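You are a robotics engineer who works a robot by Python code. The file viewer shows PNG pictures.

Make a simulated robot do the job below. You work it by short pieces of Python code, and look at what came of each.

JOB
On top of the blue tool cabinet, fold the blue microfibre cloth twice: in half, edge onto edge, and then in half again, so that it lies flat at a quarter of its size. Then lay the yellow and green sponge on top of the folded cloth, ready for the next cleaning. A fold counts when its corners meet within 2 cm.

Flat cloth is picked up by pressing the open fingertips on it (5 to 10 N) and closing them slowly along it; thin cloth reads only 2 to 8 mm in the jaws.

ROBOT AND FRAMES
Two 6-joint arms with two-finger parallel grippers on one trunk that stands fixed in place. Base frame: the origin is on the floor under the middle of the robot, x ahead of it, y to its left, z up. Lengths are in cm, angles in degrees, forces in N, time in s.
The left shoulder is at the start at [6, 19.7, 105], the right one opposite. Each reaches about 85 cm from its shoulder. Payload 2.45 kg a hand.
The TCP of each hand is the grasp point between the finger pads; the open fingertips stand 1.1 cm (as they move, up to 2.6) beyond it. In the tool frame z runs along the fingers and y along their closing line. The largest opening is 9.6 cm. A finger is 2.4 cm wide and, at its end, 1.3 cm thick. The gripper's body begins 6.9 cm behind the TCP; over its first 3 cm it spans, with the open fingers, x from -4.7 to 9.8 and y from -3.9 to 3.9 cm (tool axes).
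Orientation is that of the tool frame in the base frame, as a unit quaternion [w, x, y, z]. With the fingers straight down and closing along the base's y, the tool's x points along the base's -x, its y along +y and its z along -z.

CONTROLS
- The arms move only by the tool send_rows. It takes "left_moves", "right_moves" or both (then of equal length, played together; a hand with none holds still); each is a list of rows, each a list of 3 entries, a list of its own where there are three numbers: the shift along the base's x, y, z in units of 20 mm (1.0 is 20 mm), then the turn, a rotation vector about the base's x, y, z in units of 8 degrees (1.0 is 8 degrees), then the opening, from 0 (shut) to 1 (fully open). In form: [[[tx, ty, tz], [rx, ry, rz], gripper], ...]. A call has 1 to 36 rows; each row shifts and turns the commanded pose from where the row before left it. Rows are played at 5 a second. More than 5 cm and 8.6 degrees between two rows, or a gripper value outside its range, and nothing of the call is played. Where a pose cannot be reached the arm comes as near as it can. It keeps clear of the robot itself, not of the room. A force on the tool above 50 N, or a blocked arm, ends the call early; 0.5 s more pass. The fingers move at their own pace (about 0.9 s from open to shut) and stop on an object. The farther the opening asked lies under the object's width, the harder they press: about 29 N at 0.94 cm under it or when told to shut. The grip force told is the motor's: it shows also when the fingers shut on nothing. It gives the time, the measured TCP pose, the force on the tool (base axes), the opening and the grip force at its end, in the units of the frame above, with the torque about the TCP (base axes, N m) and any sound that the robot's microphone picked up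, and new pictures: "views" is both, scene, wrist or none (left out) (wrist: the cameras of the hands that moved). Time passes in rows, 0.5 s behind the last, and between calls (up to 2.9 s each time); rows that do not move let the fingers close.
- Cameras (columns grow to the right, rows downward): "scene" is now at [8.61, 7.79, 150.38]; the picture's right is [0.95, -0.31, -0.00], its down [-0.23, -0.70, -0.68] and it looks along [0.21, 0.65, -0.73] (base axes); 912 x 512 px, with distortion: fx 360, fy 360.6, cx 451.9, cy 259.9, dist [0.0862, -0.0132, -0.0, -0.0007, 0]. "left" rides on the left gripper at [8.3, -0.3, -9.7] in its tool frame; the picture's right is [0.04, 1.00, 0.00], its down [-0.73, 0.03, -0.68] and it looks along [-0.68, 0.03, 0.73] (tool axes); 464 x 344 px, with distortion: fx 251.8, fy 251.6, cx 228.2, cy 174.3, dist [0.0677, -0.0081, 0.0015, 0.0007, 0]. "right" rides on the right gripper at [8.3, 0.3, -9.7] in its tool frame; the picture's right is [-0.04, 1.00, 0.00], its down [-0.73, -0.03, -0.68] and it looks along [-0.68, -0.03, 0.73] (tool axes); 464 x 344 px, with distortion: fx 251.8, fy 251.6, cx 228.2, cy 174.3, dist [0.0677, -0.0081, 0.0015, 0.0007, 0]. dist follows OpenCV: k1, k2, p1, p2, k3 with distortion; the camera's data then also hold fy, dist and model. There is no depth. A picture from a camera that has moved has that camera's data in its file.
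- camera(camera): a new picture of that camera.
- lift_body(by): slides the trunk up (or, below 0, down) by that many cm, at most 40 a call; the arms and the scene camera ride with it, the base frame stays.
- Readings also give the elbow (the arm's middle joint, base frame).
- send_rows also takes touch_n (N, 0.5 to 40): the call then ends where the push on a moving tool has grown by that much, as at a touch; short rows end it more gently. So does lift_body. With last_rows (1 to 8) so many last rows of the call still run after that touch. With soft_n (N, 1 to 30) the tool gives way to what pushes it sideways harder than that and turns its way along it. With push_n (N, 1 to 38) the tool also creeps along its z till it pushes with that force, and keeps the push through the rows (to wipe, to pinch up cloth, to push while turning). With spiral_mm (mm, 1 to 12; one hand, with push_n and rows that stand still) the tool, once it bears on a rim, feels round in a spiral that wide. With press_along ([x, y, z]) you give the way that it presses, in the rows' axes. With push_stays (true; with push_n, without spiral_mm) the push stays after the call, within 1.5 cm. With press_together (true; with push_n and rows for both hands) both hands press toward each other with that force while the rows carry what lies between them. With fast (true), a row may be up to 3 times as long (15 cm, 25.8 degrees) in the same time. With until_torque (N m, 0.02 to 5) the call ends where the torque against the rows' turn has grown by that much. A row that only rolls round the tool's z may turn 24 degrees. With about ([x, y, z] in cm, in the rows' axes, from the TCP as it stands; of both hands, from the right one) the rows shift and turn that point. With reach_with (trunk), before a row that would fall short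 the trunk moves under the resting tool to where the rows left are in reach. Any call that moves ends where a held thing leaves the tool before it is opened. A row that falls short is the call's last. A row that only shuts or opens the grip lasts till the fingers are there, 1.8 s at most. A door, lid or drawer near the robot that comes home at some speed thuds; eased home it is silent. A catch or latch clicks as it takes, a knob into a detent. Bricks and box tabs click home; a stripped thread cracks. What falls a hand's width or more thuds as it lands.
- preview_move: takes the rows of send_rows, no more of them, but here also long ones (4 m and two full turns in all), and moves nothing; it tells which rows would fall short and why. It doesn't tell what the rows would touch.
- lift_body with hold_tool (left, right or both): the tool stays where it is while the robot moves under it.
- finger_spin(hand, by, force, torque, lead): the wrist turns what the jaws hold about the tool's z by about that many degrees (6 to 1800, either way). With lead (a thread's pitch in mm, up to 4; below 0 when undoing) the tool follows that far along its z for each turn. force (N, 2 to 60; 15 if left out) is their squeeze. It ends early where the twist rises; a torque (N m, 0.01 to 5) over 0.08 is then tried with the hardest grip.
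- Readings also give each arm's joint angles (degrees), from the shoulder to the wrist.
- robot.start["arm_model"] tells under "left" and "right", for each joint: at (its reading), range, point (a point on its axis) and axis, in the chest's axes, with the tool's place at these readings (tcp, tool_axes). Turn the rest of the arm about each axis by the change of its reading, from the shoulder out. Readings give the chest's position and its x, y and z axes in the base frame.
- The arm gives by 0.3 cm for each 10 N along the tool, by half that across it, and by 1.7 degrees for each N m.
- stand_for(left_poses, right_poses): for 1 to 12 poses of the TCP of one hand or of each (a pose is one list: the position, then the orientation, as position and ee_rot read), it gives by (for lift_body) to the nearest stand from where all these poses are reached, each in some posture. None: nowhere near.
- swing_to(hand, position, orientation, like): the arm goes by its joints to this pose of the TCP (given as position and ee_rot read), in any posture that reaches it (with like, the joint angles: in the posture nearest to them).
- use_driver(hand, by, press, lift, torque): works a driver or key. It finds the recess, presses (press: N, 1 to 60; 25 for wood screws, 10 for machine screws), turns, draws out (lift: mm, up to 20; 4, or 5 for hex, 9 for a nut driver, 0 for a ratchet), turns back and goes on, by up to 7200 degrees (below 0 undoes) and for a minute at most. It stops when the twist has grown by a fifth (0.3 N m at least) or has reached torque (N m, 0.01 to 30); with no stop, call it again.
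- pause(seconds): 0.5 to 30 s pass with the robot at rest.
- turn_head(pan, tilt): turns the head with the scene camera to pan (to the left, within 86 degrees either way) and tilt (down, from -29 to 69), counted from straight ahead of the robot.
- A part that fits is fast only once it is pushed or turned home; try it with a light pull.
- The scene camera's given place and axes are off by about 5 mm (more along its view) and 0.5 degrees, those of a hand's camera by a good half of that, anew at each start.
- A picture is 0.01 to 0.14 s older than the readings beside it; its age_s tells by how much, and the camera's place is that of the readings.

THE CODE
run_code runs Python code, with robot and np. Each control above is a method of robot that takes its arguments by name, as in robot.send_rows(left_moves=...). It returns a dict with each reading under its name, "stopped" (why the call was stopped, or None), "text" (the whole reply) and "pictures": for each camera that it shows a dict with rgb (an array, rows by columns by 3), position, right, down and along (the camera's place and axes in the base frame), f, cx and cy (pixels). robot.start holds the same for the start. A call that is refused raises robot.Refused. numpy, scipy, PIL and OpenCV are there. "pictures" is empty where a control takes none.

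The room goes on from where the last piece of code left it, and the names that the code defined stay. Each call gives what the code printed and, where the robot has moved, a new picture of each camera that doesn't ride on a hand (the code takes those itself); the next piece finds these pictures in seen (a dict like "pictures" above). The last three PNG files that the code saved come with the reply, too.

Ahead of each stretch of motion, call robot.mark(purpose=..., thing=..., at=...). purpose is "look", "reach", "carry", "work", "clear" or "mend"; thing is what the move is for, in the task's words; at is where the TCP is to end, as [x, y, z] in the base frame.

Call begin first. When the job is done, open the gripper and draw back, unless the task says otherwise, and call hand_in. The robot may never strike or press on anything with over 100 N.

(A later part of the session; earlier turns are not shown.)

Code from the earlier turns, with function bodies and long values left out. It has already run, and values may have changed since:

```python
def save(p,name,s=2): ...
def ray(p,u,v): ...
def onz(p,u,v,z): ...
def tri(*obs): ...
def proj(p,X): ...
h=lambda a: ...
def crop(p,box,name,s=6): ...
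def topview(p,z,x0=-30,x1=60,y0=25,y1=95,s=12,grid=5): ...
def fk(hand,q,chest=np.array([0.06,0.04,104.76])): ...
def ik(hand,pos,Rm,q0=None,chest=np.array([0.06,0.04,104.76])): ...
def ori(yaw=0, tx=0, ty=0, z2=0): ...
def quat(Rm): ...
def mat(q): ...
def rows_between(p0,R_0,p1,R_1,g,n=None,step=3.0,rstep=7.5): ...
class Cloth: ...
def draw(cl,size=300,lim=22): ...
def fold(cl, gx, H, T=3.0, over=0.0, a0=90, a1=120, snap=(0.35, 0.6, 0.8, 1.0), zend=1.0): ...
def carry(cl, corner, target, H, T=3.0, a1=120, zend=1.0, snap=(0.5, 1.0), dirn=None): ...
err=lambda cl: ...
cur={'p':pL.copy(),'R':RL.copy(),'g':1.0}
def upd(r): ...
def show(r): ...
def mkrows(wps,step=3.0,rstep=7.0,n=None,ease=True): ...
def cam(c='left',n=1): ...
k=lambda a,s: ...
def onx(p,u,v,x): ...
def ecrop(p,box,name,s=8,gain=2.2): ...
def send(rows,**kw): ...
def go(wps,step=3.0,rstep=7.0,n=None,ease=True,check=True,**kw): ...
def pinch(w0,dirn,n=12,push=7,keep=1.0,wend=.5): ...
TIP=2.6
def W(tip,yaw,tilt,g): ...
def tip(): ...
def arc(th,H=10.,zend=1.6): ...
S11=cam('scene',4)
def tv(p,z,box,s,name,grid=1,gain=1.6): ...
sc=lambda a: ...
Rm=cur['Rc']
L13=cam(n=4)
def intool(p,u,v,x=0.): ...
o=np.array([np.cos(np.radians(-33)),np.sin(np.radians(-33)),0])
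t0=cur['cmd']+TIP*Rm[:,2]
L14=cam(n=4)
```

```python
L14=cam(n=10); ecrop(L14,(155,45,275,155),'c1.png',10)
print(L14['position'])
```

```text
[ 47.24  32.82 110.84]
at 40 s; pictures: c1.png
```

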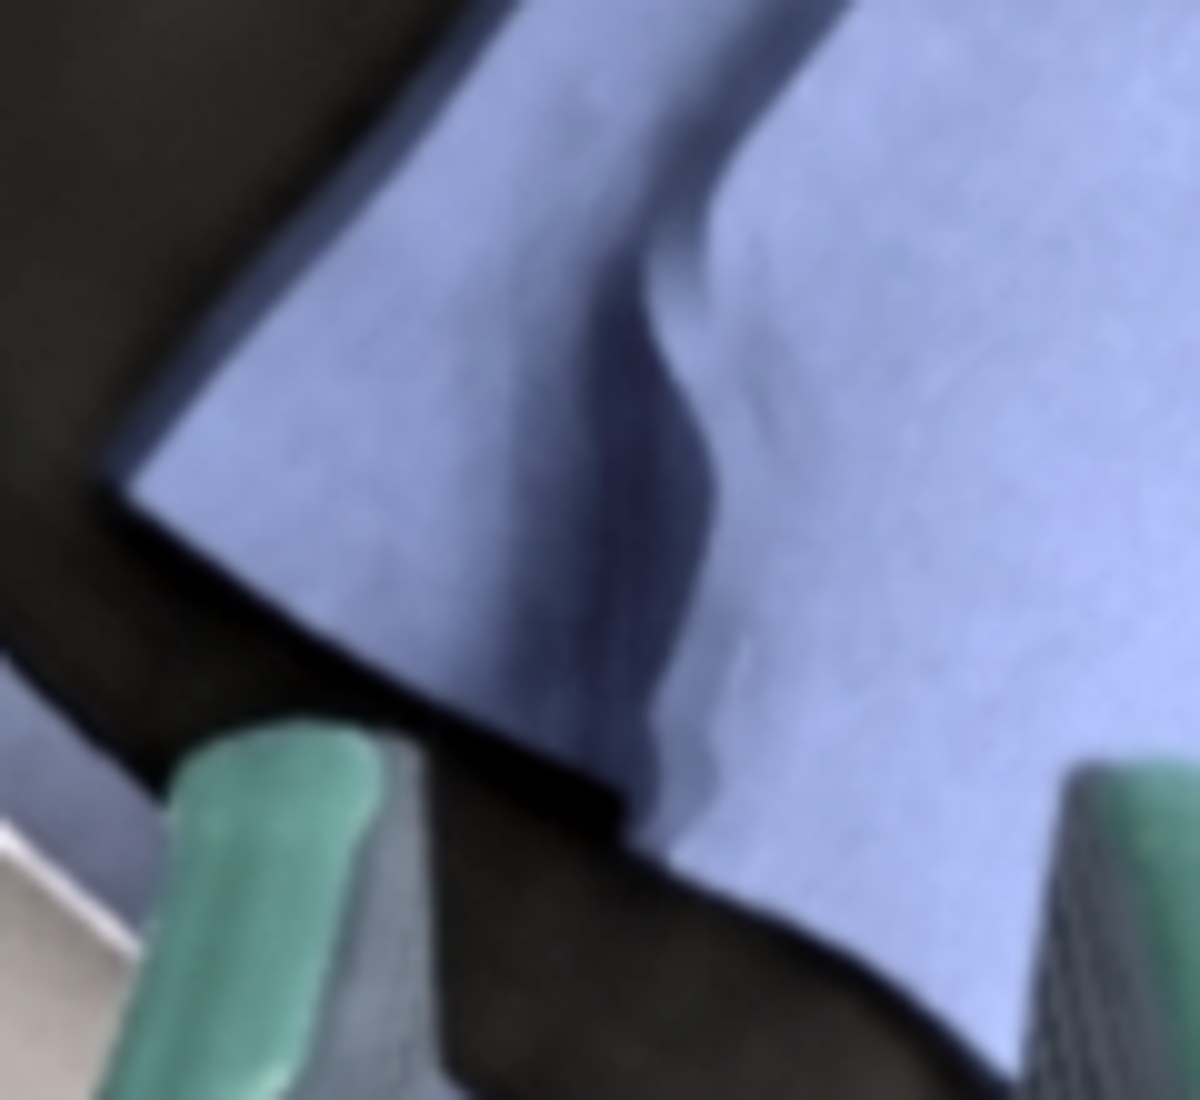

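```python
robot.mark(purpose='mend',thing='curled right corner of the blue microfibre cloth, 1.6 cm short',at=[44.3,46.0,100.8])
r=go([W([44.5,44.9,100.6],58,45,4.6/9.6)],n=4)
L15=cam(n=8); save(L15,'l.png',3); ecrop(L15,(155,60,295,190),'c1.png',8)
for z in (98.5,99,99.5,100,100.5): 
    X=onz(L14,221.3,129.7,z); print(X,(proj(L15,X)[0]-[155,60]+.5)*8)
```

```text
t 42.2 stopped None pos [46.04, 43.81, 102.15] F [0.1, -0.9, -0.4] T [0.03, 0.03, 0.01] w 4.7 gf 1.3 q [10.9, 43.7, 0.0, 61.6, -47.4, 108.3, 53.1] chest [0.1, -0.03, 104.91]
   left joints allow a turn about the tool's z of: [220.0, -110.0]
   cmd [ 46.06  43.93 102.44] rot err 0.34
[43.91 47.65 98.5 ] [585.89 615.86]
[44.04 47.05 99.  ] [593.15 617.44]
[44.18 46.45 99.5 ] [601.09 619.16]
[ 44.31  45.85 100.  ] [609.82 621.05]
[ 44.45  45.25 100.5 ] [619.46 623.14]
at 42 s; pictures: scene, l.png, c1.png
```

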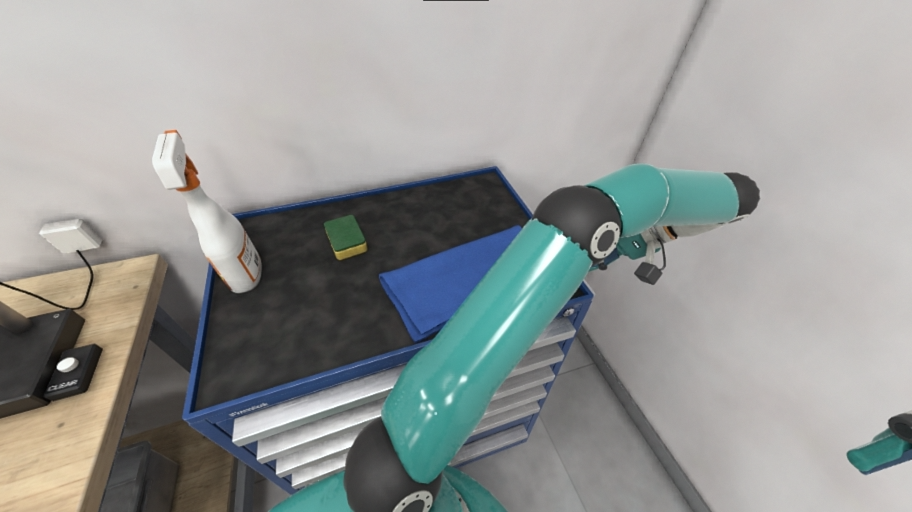

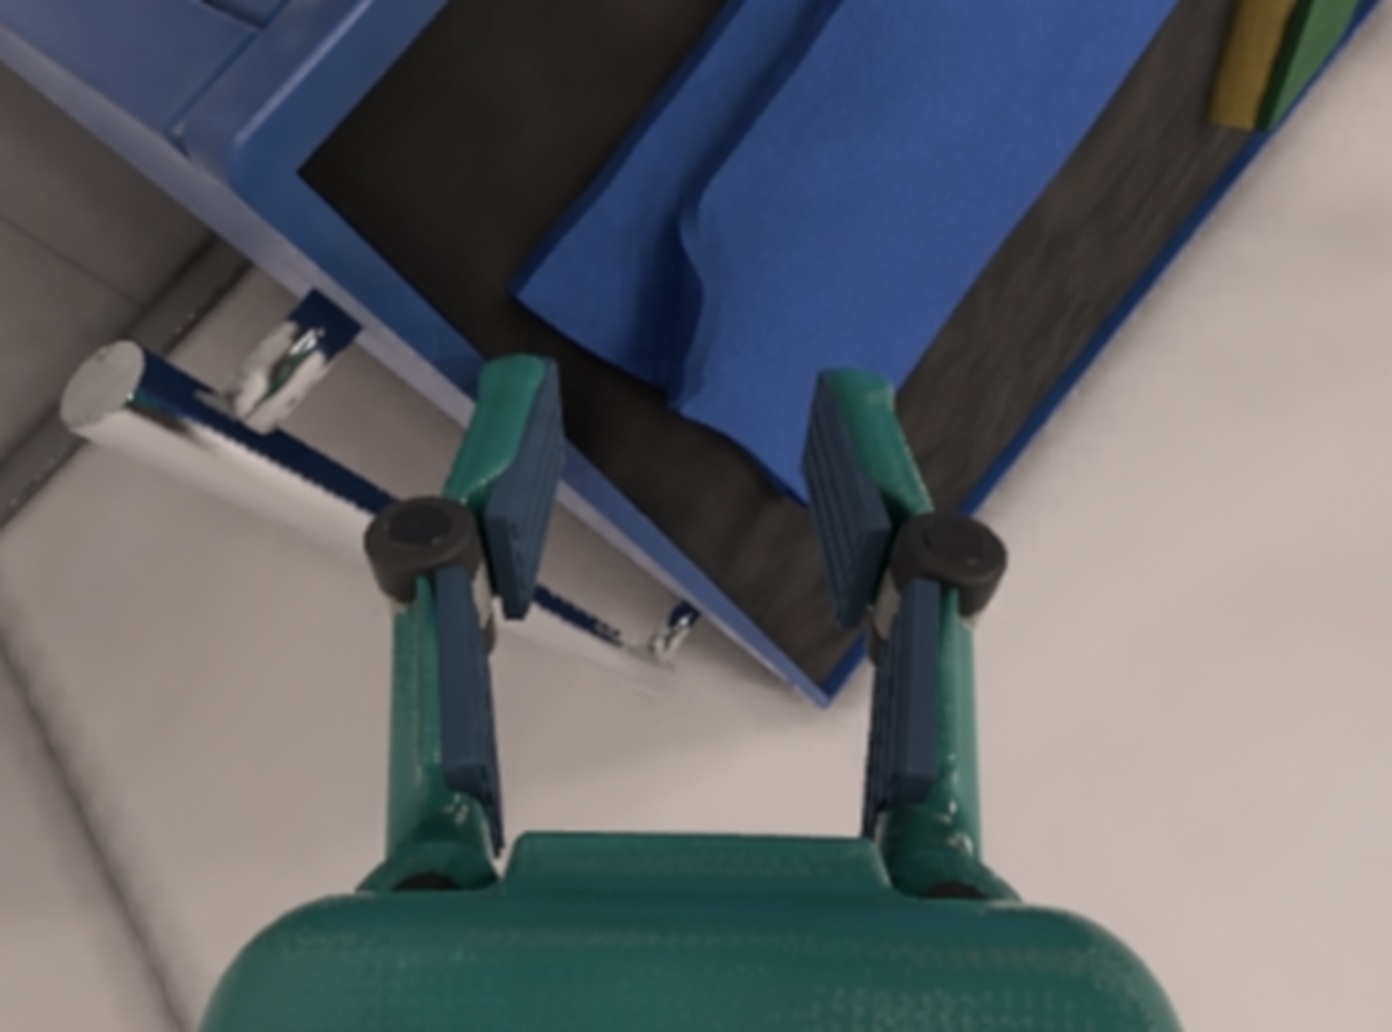

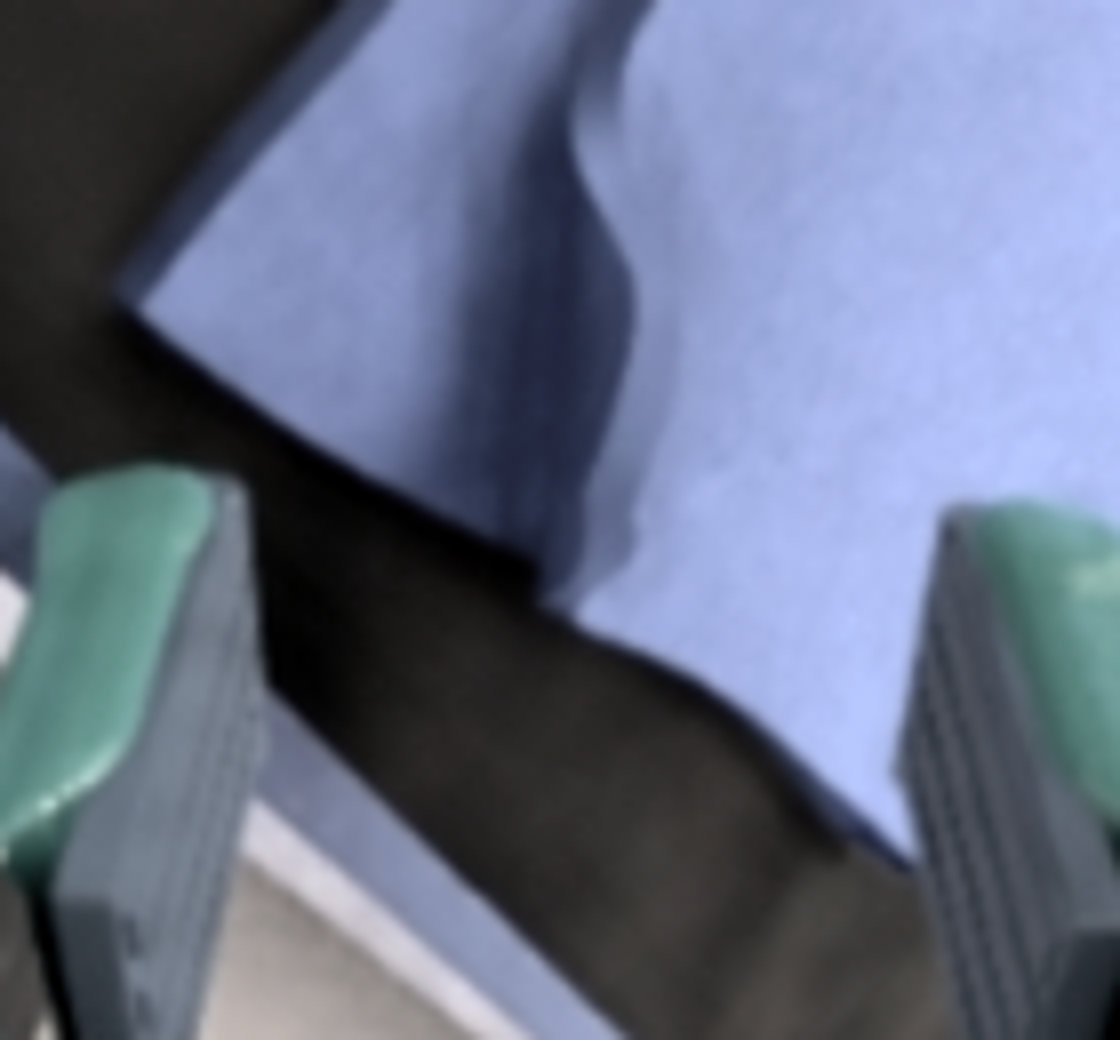

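```python
a14=lambda a:(155+a[0]/10-.5,45+a[1]/10-.5); a15=lambda a:(155+a[0]/8-.5,60+a[1]/8-.5)
for n,a,b in [('A',(127,492),(140,308)),('kink',(668,852),(578,612)),('kink low',(622,843),(538,600)),('bulge',(718,480),(636,300)),('base',(646,270),(573,120))]:
    print(n,tri((L14,*a14(a)),(L15,*a15(b))))
for z in (97.5,98,98.5,99,99.5,100,100.5): 
    X=onz(L14,*a14((740,480)),z); print(X,(proj(L15,X)[0]-[155,60]+.5)*8)
```

```text
A (array([44.9 , 43.14, 96.93]), [np.float64(0.03865520470678066), np.float64(0.03865520470677257)])
kink (array([43.73, 48.39, 97.88]), [np.float64(0.010393872595214116), np.float64(0.01039387259523284)])
kink low (array([43.87, 48.35, 97.48]), [np.float64(0.03313248960979006), np.float64(0.03313248960978537)])
bulge (array([41.98, 45.58, 98.39]), [np.float64(0.003775224892051792), np.float64(0.003775224892065036)])
base (array([41.3 , 44.65, 97.5 ]), [np.float64(0.009583335843737743), np.float64(0.009583335843763386)])
[41.46 46.67 97.5 ] [640.63 299.37]
[41.68 46.15 98.  ] [647.53 300.02]
[41.89 45.63 98.5 ] [655.04 300.73]
[42.11 45.11 99.  ] [663.22 301.5 ]
[42.33 44.59 99.5 ] [672.19 302.35]
[ 42.54  44.07 100.  ] [682.05 303.28]
[ 42.76  43.55 100.5 ] [692.95 304.3 ]
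at 42 s; pictures: none, as the robot has not moved
```

```python
F=np.array([43.25,46.55,97.6]); Rg=ori(0,35,0,58); yt=Rg[:,1]
r=go([W(F+yt*1.8+[1.2,-.8,.7],58,38,3.6/9.6),W(F+yt*1.6,58,35,3.2/9.6)],step=1.0,touch_n=3)
L16=cam(n=6); save(L16,'l.png',3); ecrop(L16,(155,70,295,200),'c1.png',8)
```

```text
t 44.4 stopped None pos [43.55, 46.23, 100.35] F [0.5, -0.4, 0.2] T [-0.01, -0.01, -0.04] w 3.17 gf 0.1 q [16.1, 34.8, 0.0, 74.1, -43.3, 94.2, 53.4] chest [0.11, -0.03, 104.91]
   left joints allow a turn about the tool's z of: [220.0, -110.0]
   cmd [ 43.4   46.45 100.65] rot err 0.56
at 44 s; pictures: scene, l.png, c1.png
```

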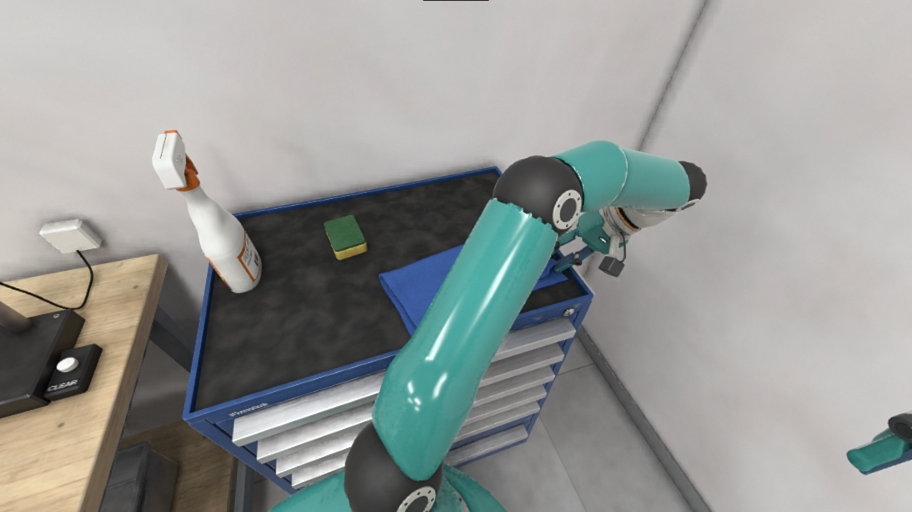

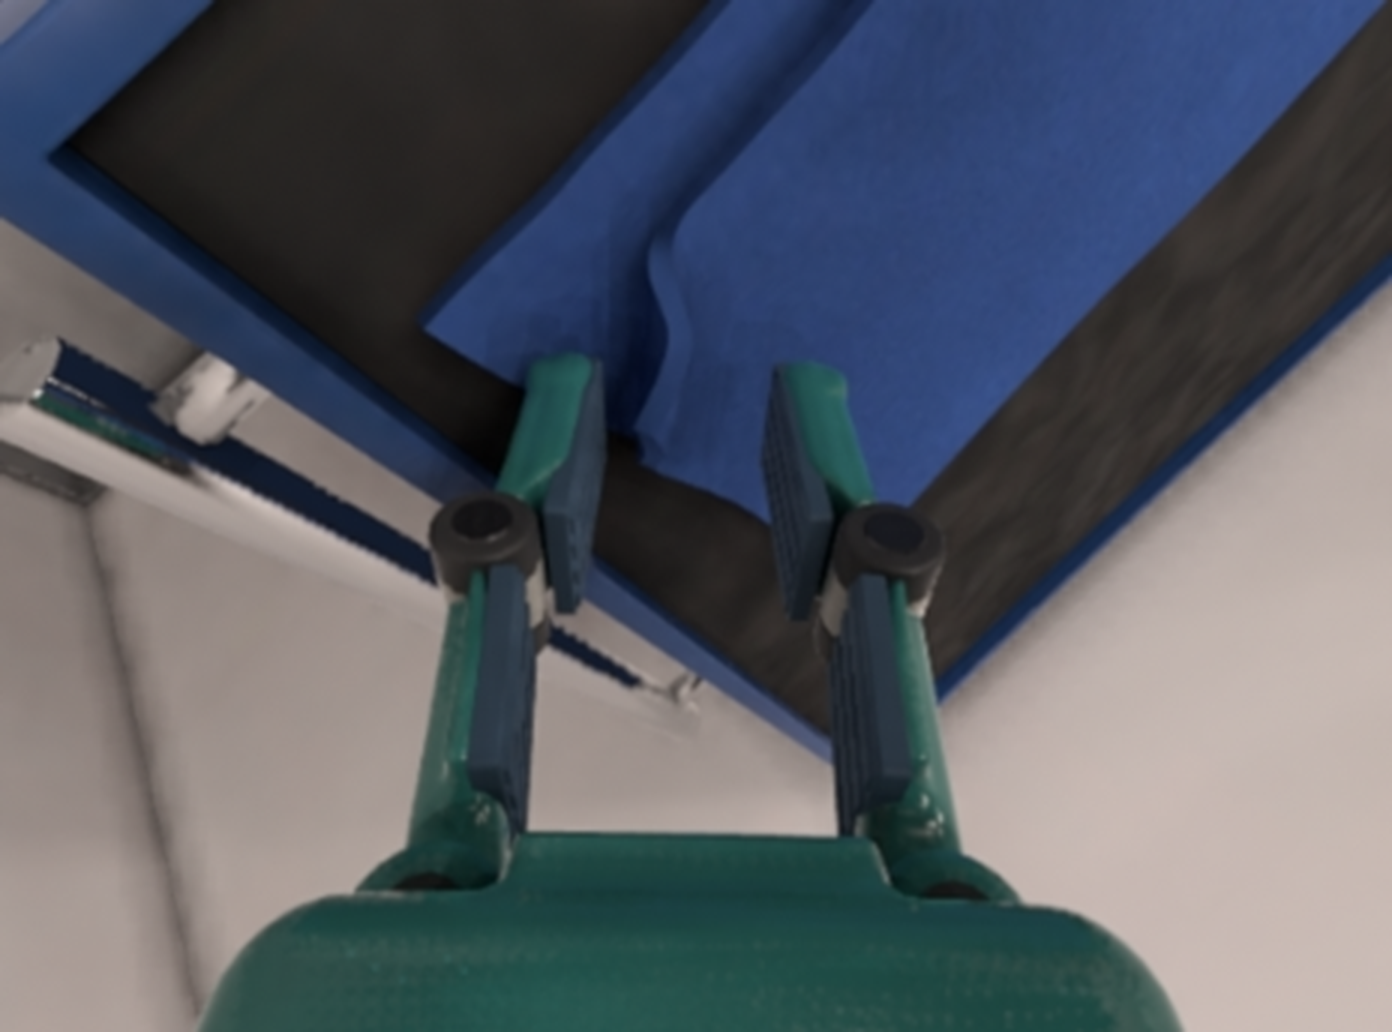

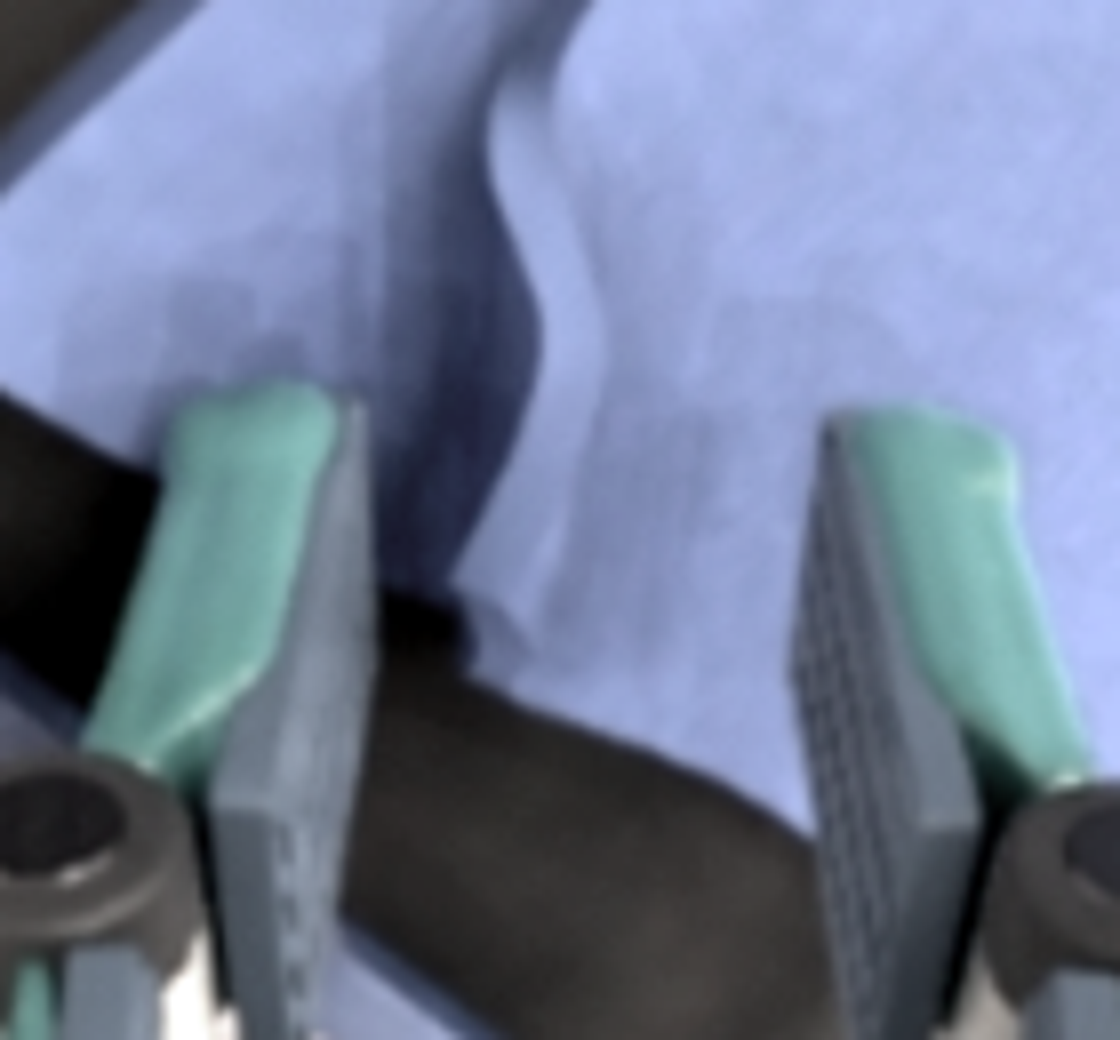

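```python
a16=lambda a:(155+a[0]/8-.5,70+a[1]/8-.5)
X,e=tri((L16,*a16((455,580))),(L14,*a14((650,712))),(L15,*a15((583,500)))); print(X,e,intool(L16,*a16((490,595)),0))
print('tip now',tip())
r=go([(cur['cmd']-yt*0.8-[0,0,.25],Rg,0)],n=4,ease=False,check=False)
r=send([[[0,0,0],[0,0,0],0]])
L17=cam(n=6); save(L17,'l.png',3); ecrop(L17,(155,70,295,200),'c1.png',8); print(tip())
```

```text
[43.44 46.27 98.7 ] [np.float64(0.008631768150012275), np.float64(0.01802536229950532), np.float64(0.015284524877082829)] (array([ 0.  , -0.61,  1.32]), array([43.33, 46.38, 98.92]))
tip now [42.3  47.04 98.22]
t 45.7 stopped None pos [44.09, 45.94, 99.59] F [0.2, 0.5, 0.8] T [-0.01, 0.0, -0.01] w 0.29 gf 29.2 q [15.9, 36.0, 0.0, 73.3, -42.7, 94.0, 53.6] chest [0.09, -0.03, 104.91]
   left joints allow a turn about the tool's z of: [220.0, -110.0]
   cmd [43.96 46.11 99.94] rot err 0.32
t 46.0 stopped None pos [44.09, 45.95, 99.6] F [0.9, 0.1, -0.9] T [0.0, -0.03, 0.03] w 0.29 gf 29.2 q [15.9, 36.0, 0.0, 73.4, -42.7, 94.0, 53.6] chest [0.1, -0.03, 104.91]
   left joints allow a turn about the tool's z of: [220.0, -110.0]
   cmd [43.96 46.11 99.94] rot err 0.32
[42.84 46.74 97.46]
at 47 s; pictures: scene, l.png, c1.png
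```

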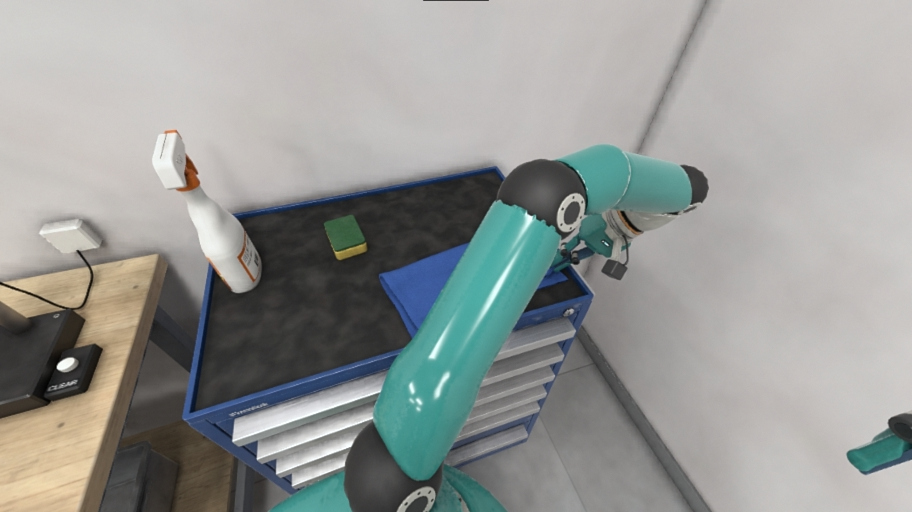

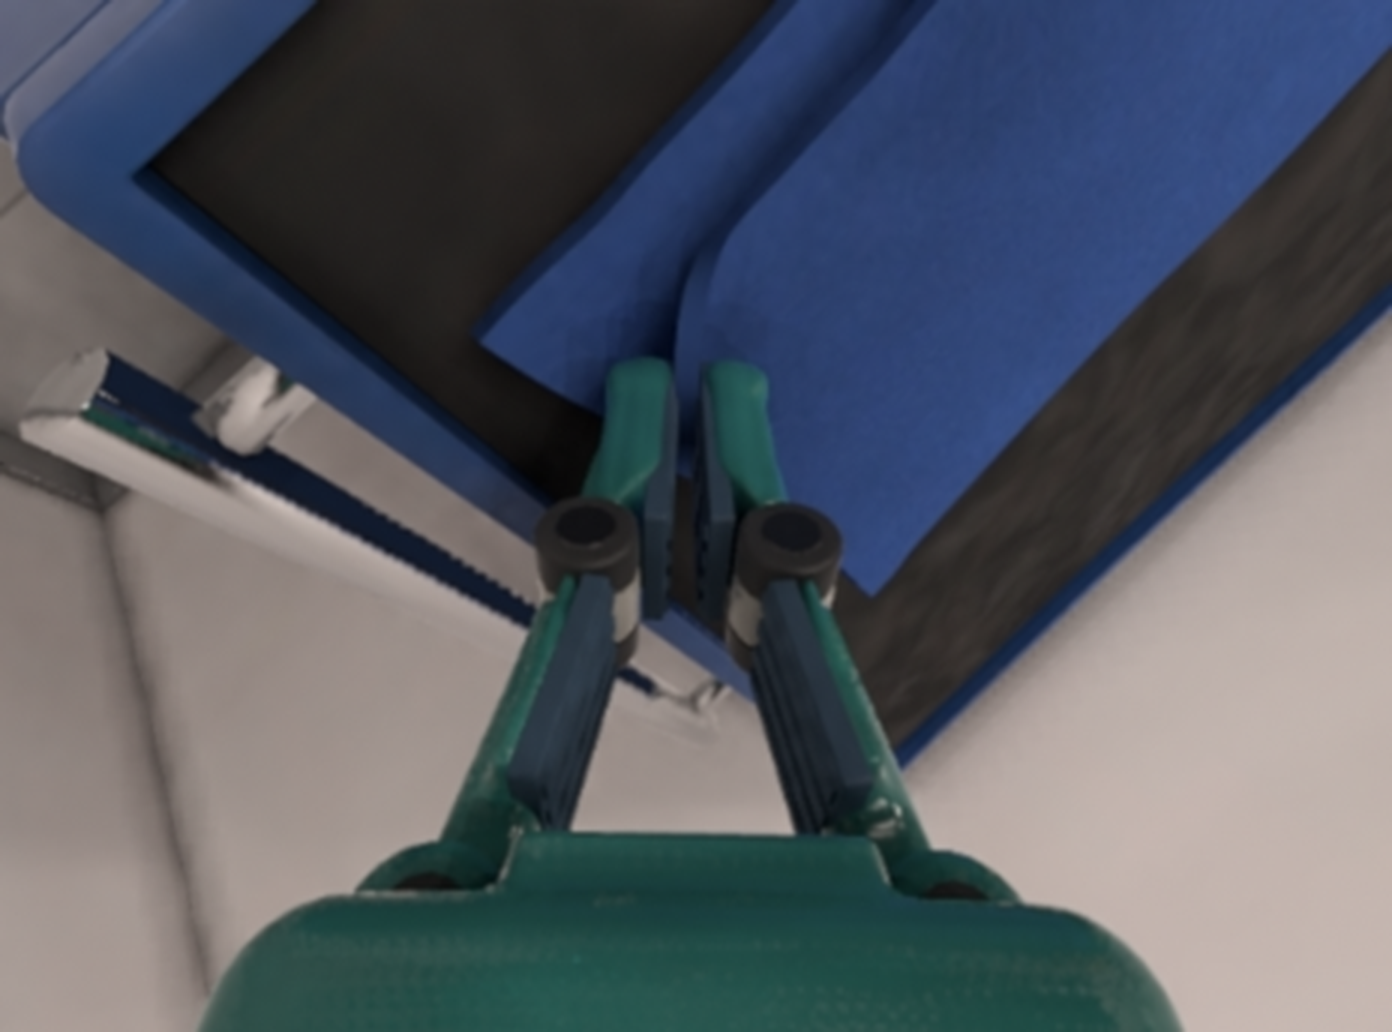

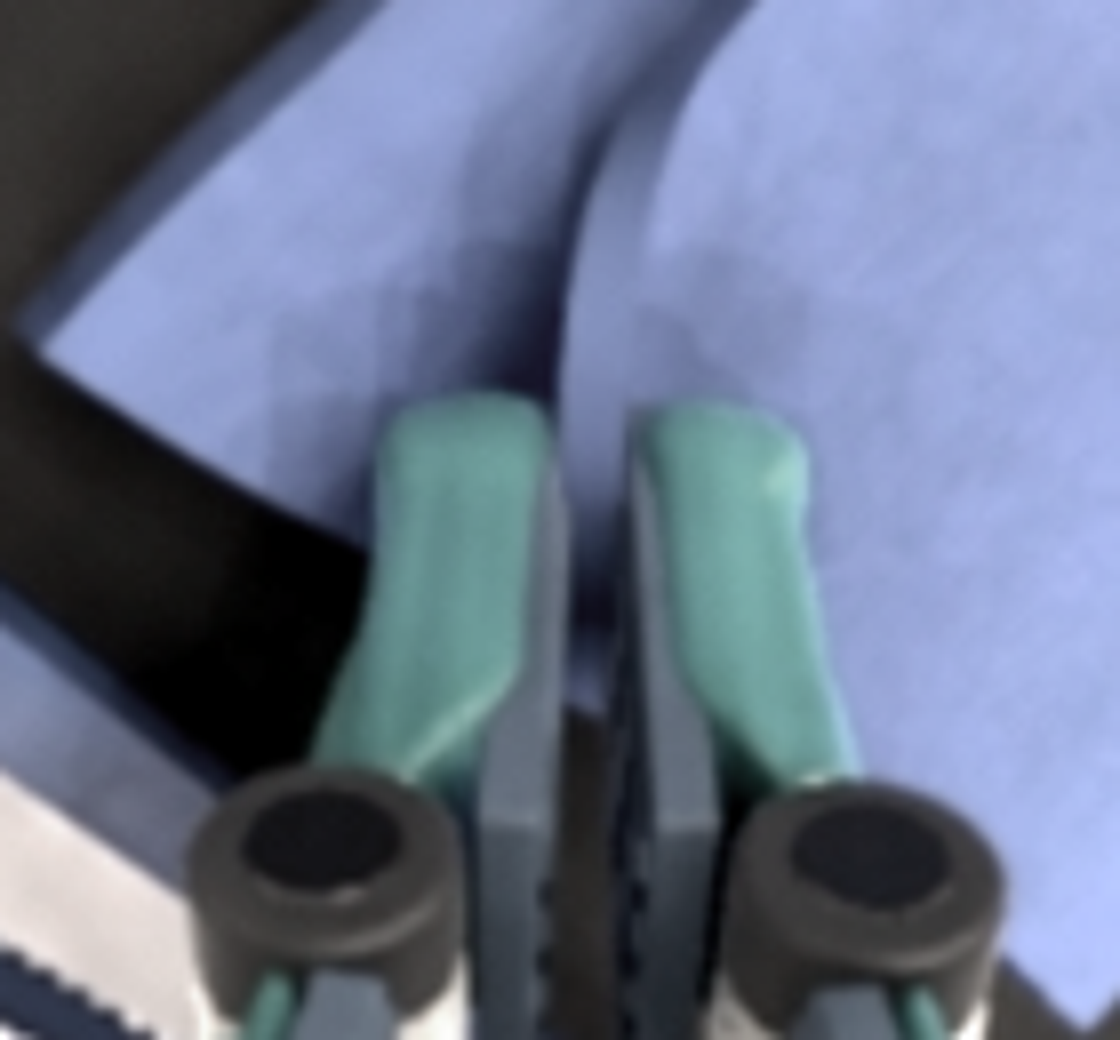

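```python
bias=np.array([.1,-.2,-.3])
robot.mark(purpose='mend',thing='right corner of the blue microfibre cloth onto the corner below',at=[45.4,43.2,99.4])
wp=[W(np.array(p)-bias,58,t,0) for p,t in (([42.7,47.2,101],35),([42.95,46.1,104.0],40),([43.35,44.9,101.3],48),([43.55,44.35,98.0],54))]
r=go(wp,step=1.2)
L18=cam(n=6); save(L18,'l.png',3); print(tip()); tv(L18,96.6,(25,48,36,64),38,'t2.png')
S18=cam('scene',8); tv(S18,96.3,(5,48,34,66),28,'t1.png',grid=2)
```

```text
t 50.8 stopped None pos [45.36, 43.32, 99.59] F [-0.3, 0.4, 0.0] T [0.0, -0.01, -0.01] w 0.29 gf 29.7 q [11.0, 48.6, 0.0, 62.9, -51.1, 111.6, 56.3] chest [0.1, -0.03, 104.91]
   left joints allow a turn about the tool's z of: [220.0, -110.0]
   cmd [45.23 43.44 99.83] rot err 0.21
[43.58 44.43 98.06]
at 54 s; pictures: scene, l.png, t2.png, t1.png
```

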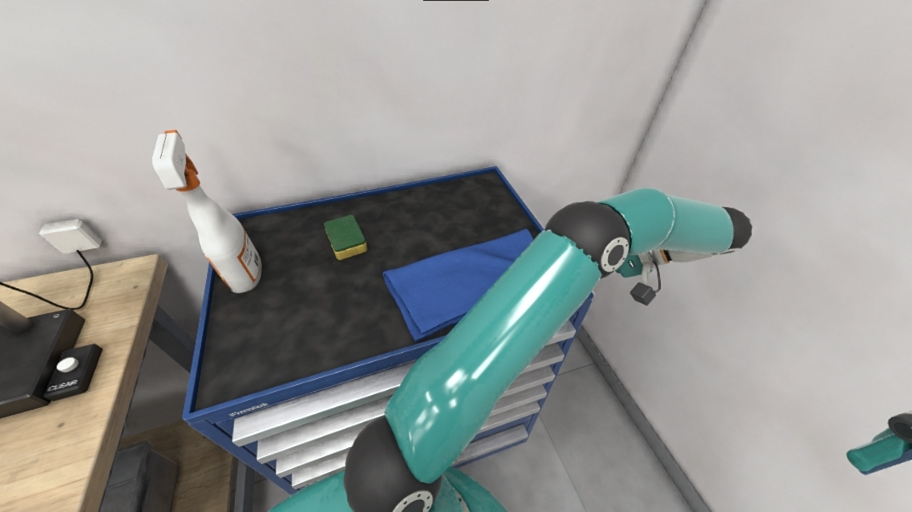

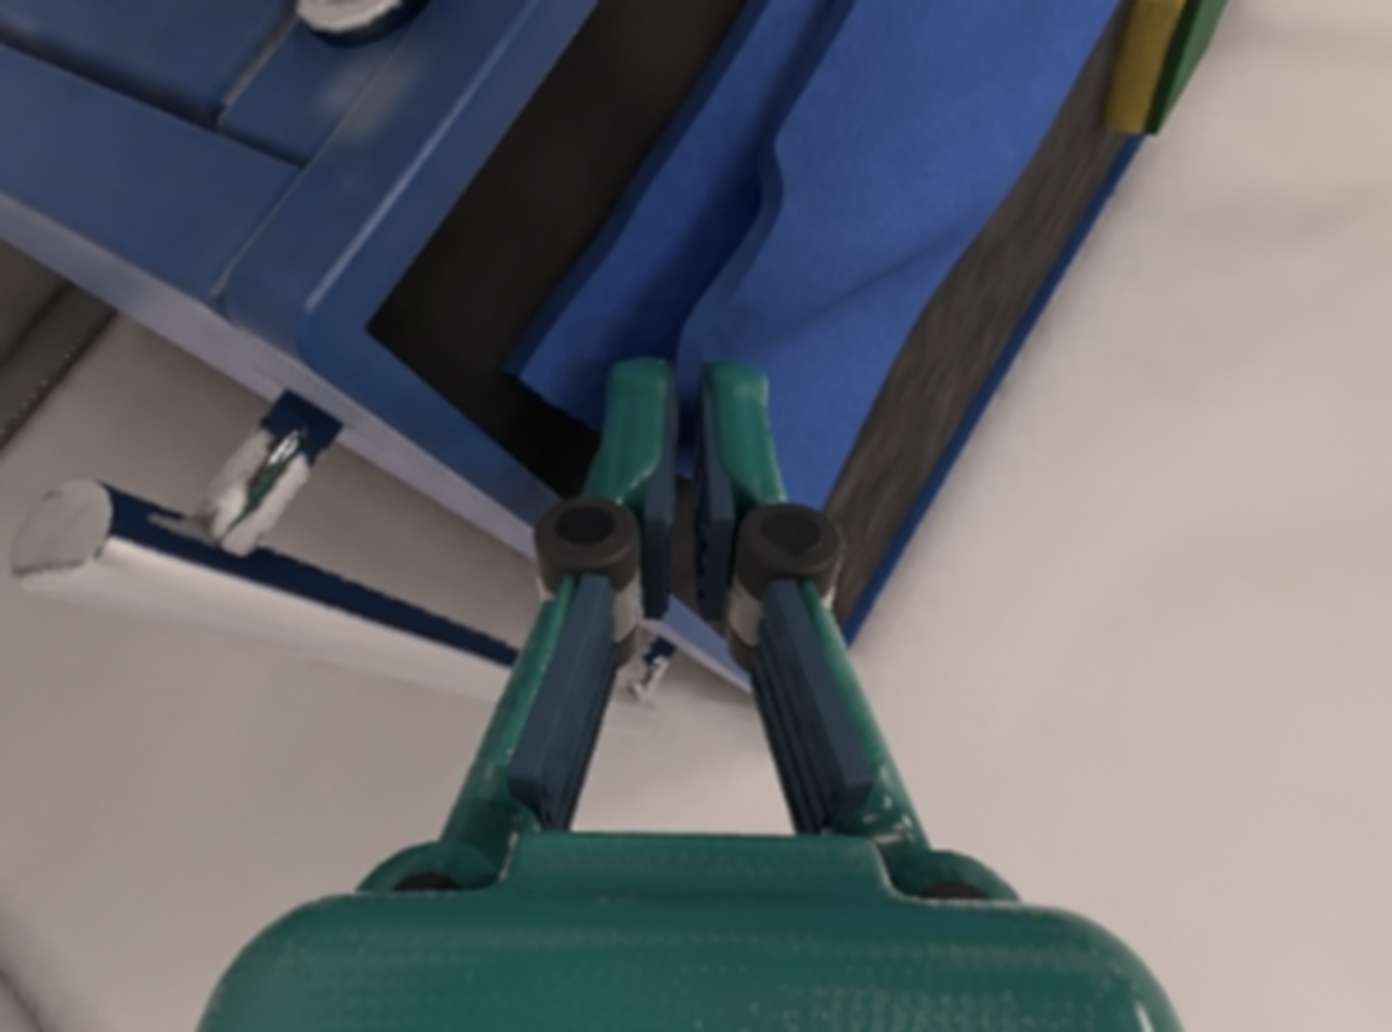

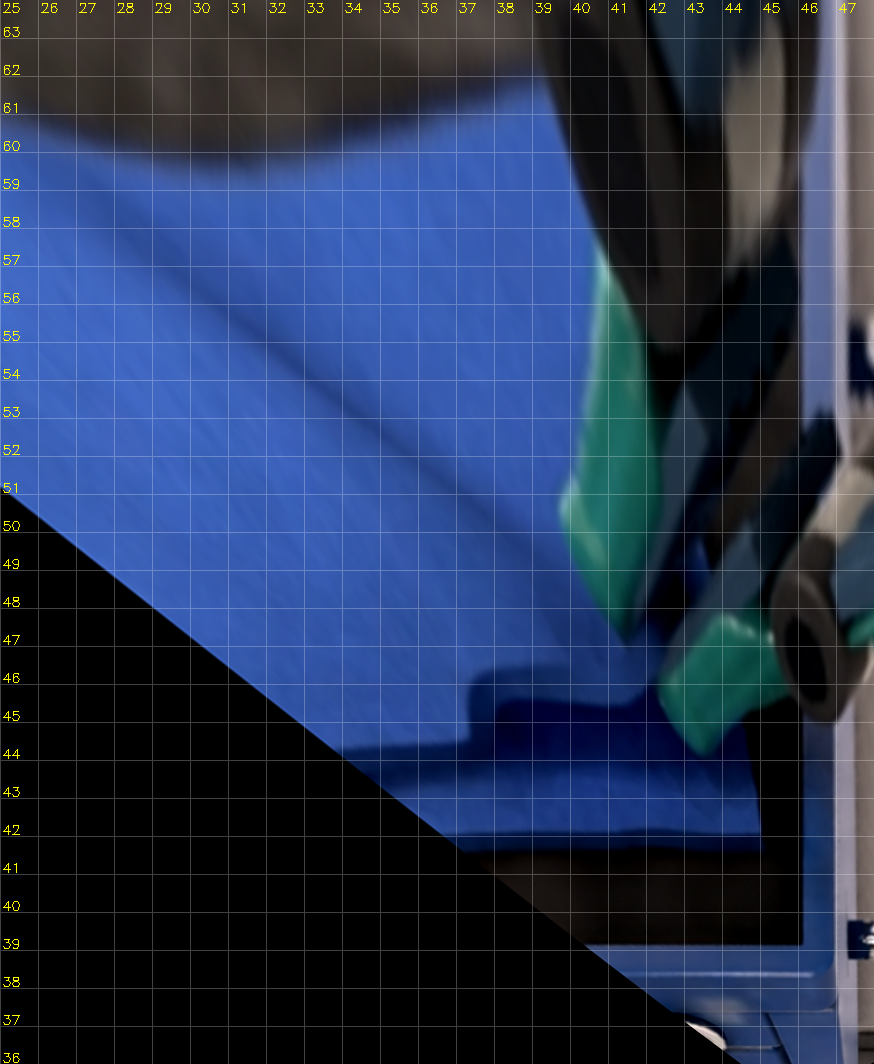

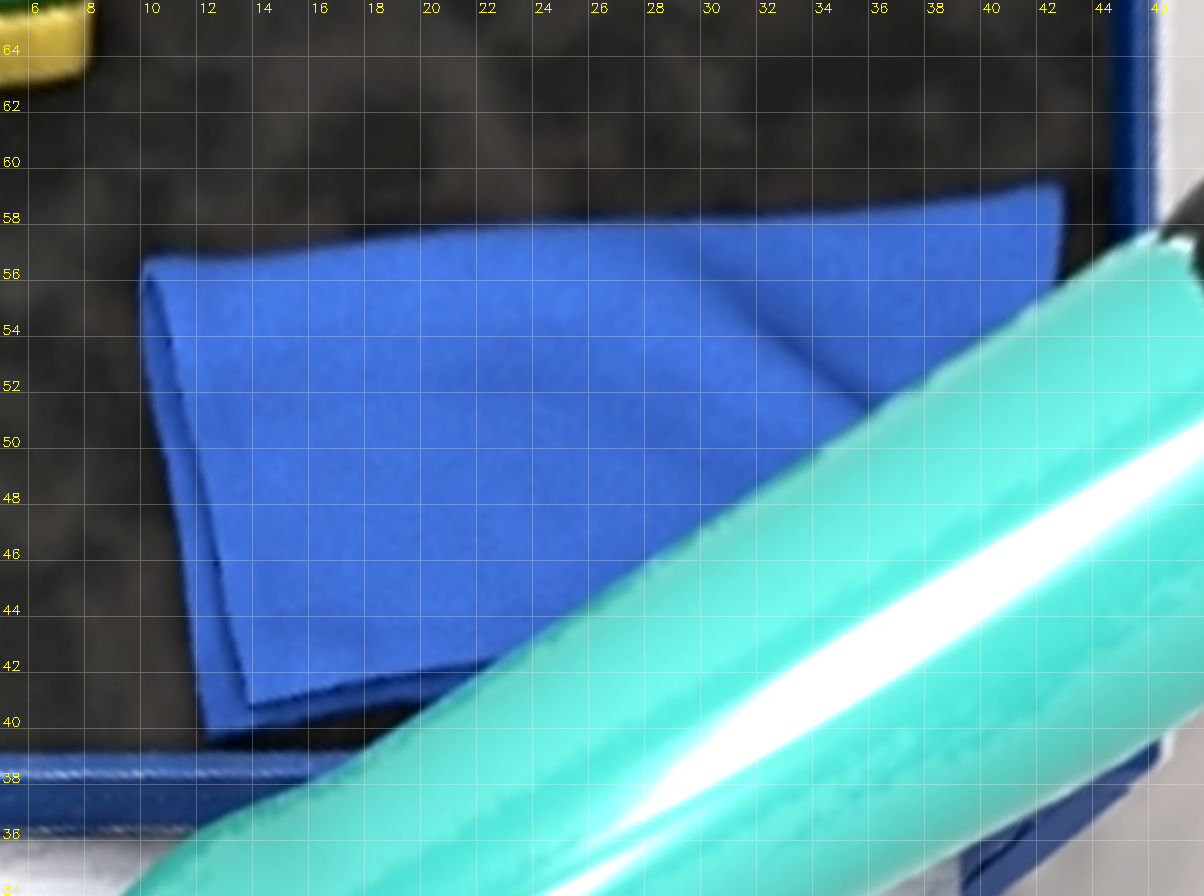

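```python
print('fold end',tri((L13,*k((720,575),3)),(L17,*k((873,597),3))))
print('A check',tri((L13,*k((302,453),3)),(L17,*k((480,342),3))))
print('A now',onz(L18,*k((519,375),3),96.25))
ecrop(S18,(370,210,570,345),'c1.png',8)
ecrop(S11,(470,195,590,315),'c2.png',9)
ecrop(L13,(170,100,310,210),'c3.png',8)
```

```text
fold end (array([41.92, 56.37, 99.05]), [np.float64(0.00024825417762523933), np.float64(0.0002482541776339321)])
A check (array([44.73, 42.91, 97.27]), [np.float64(0.03280677766916536), np.float64(0.03280677766917565)])
A now [44.87 42.48 96.25]
at 54 s; pictures: c1.png, c2.png, c3.png
```

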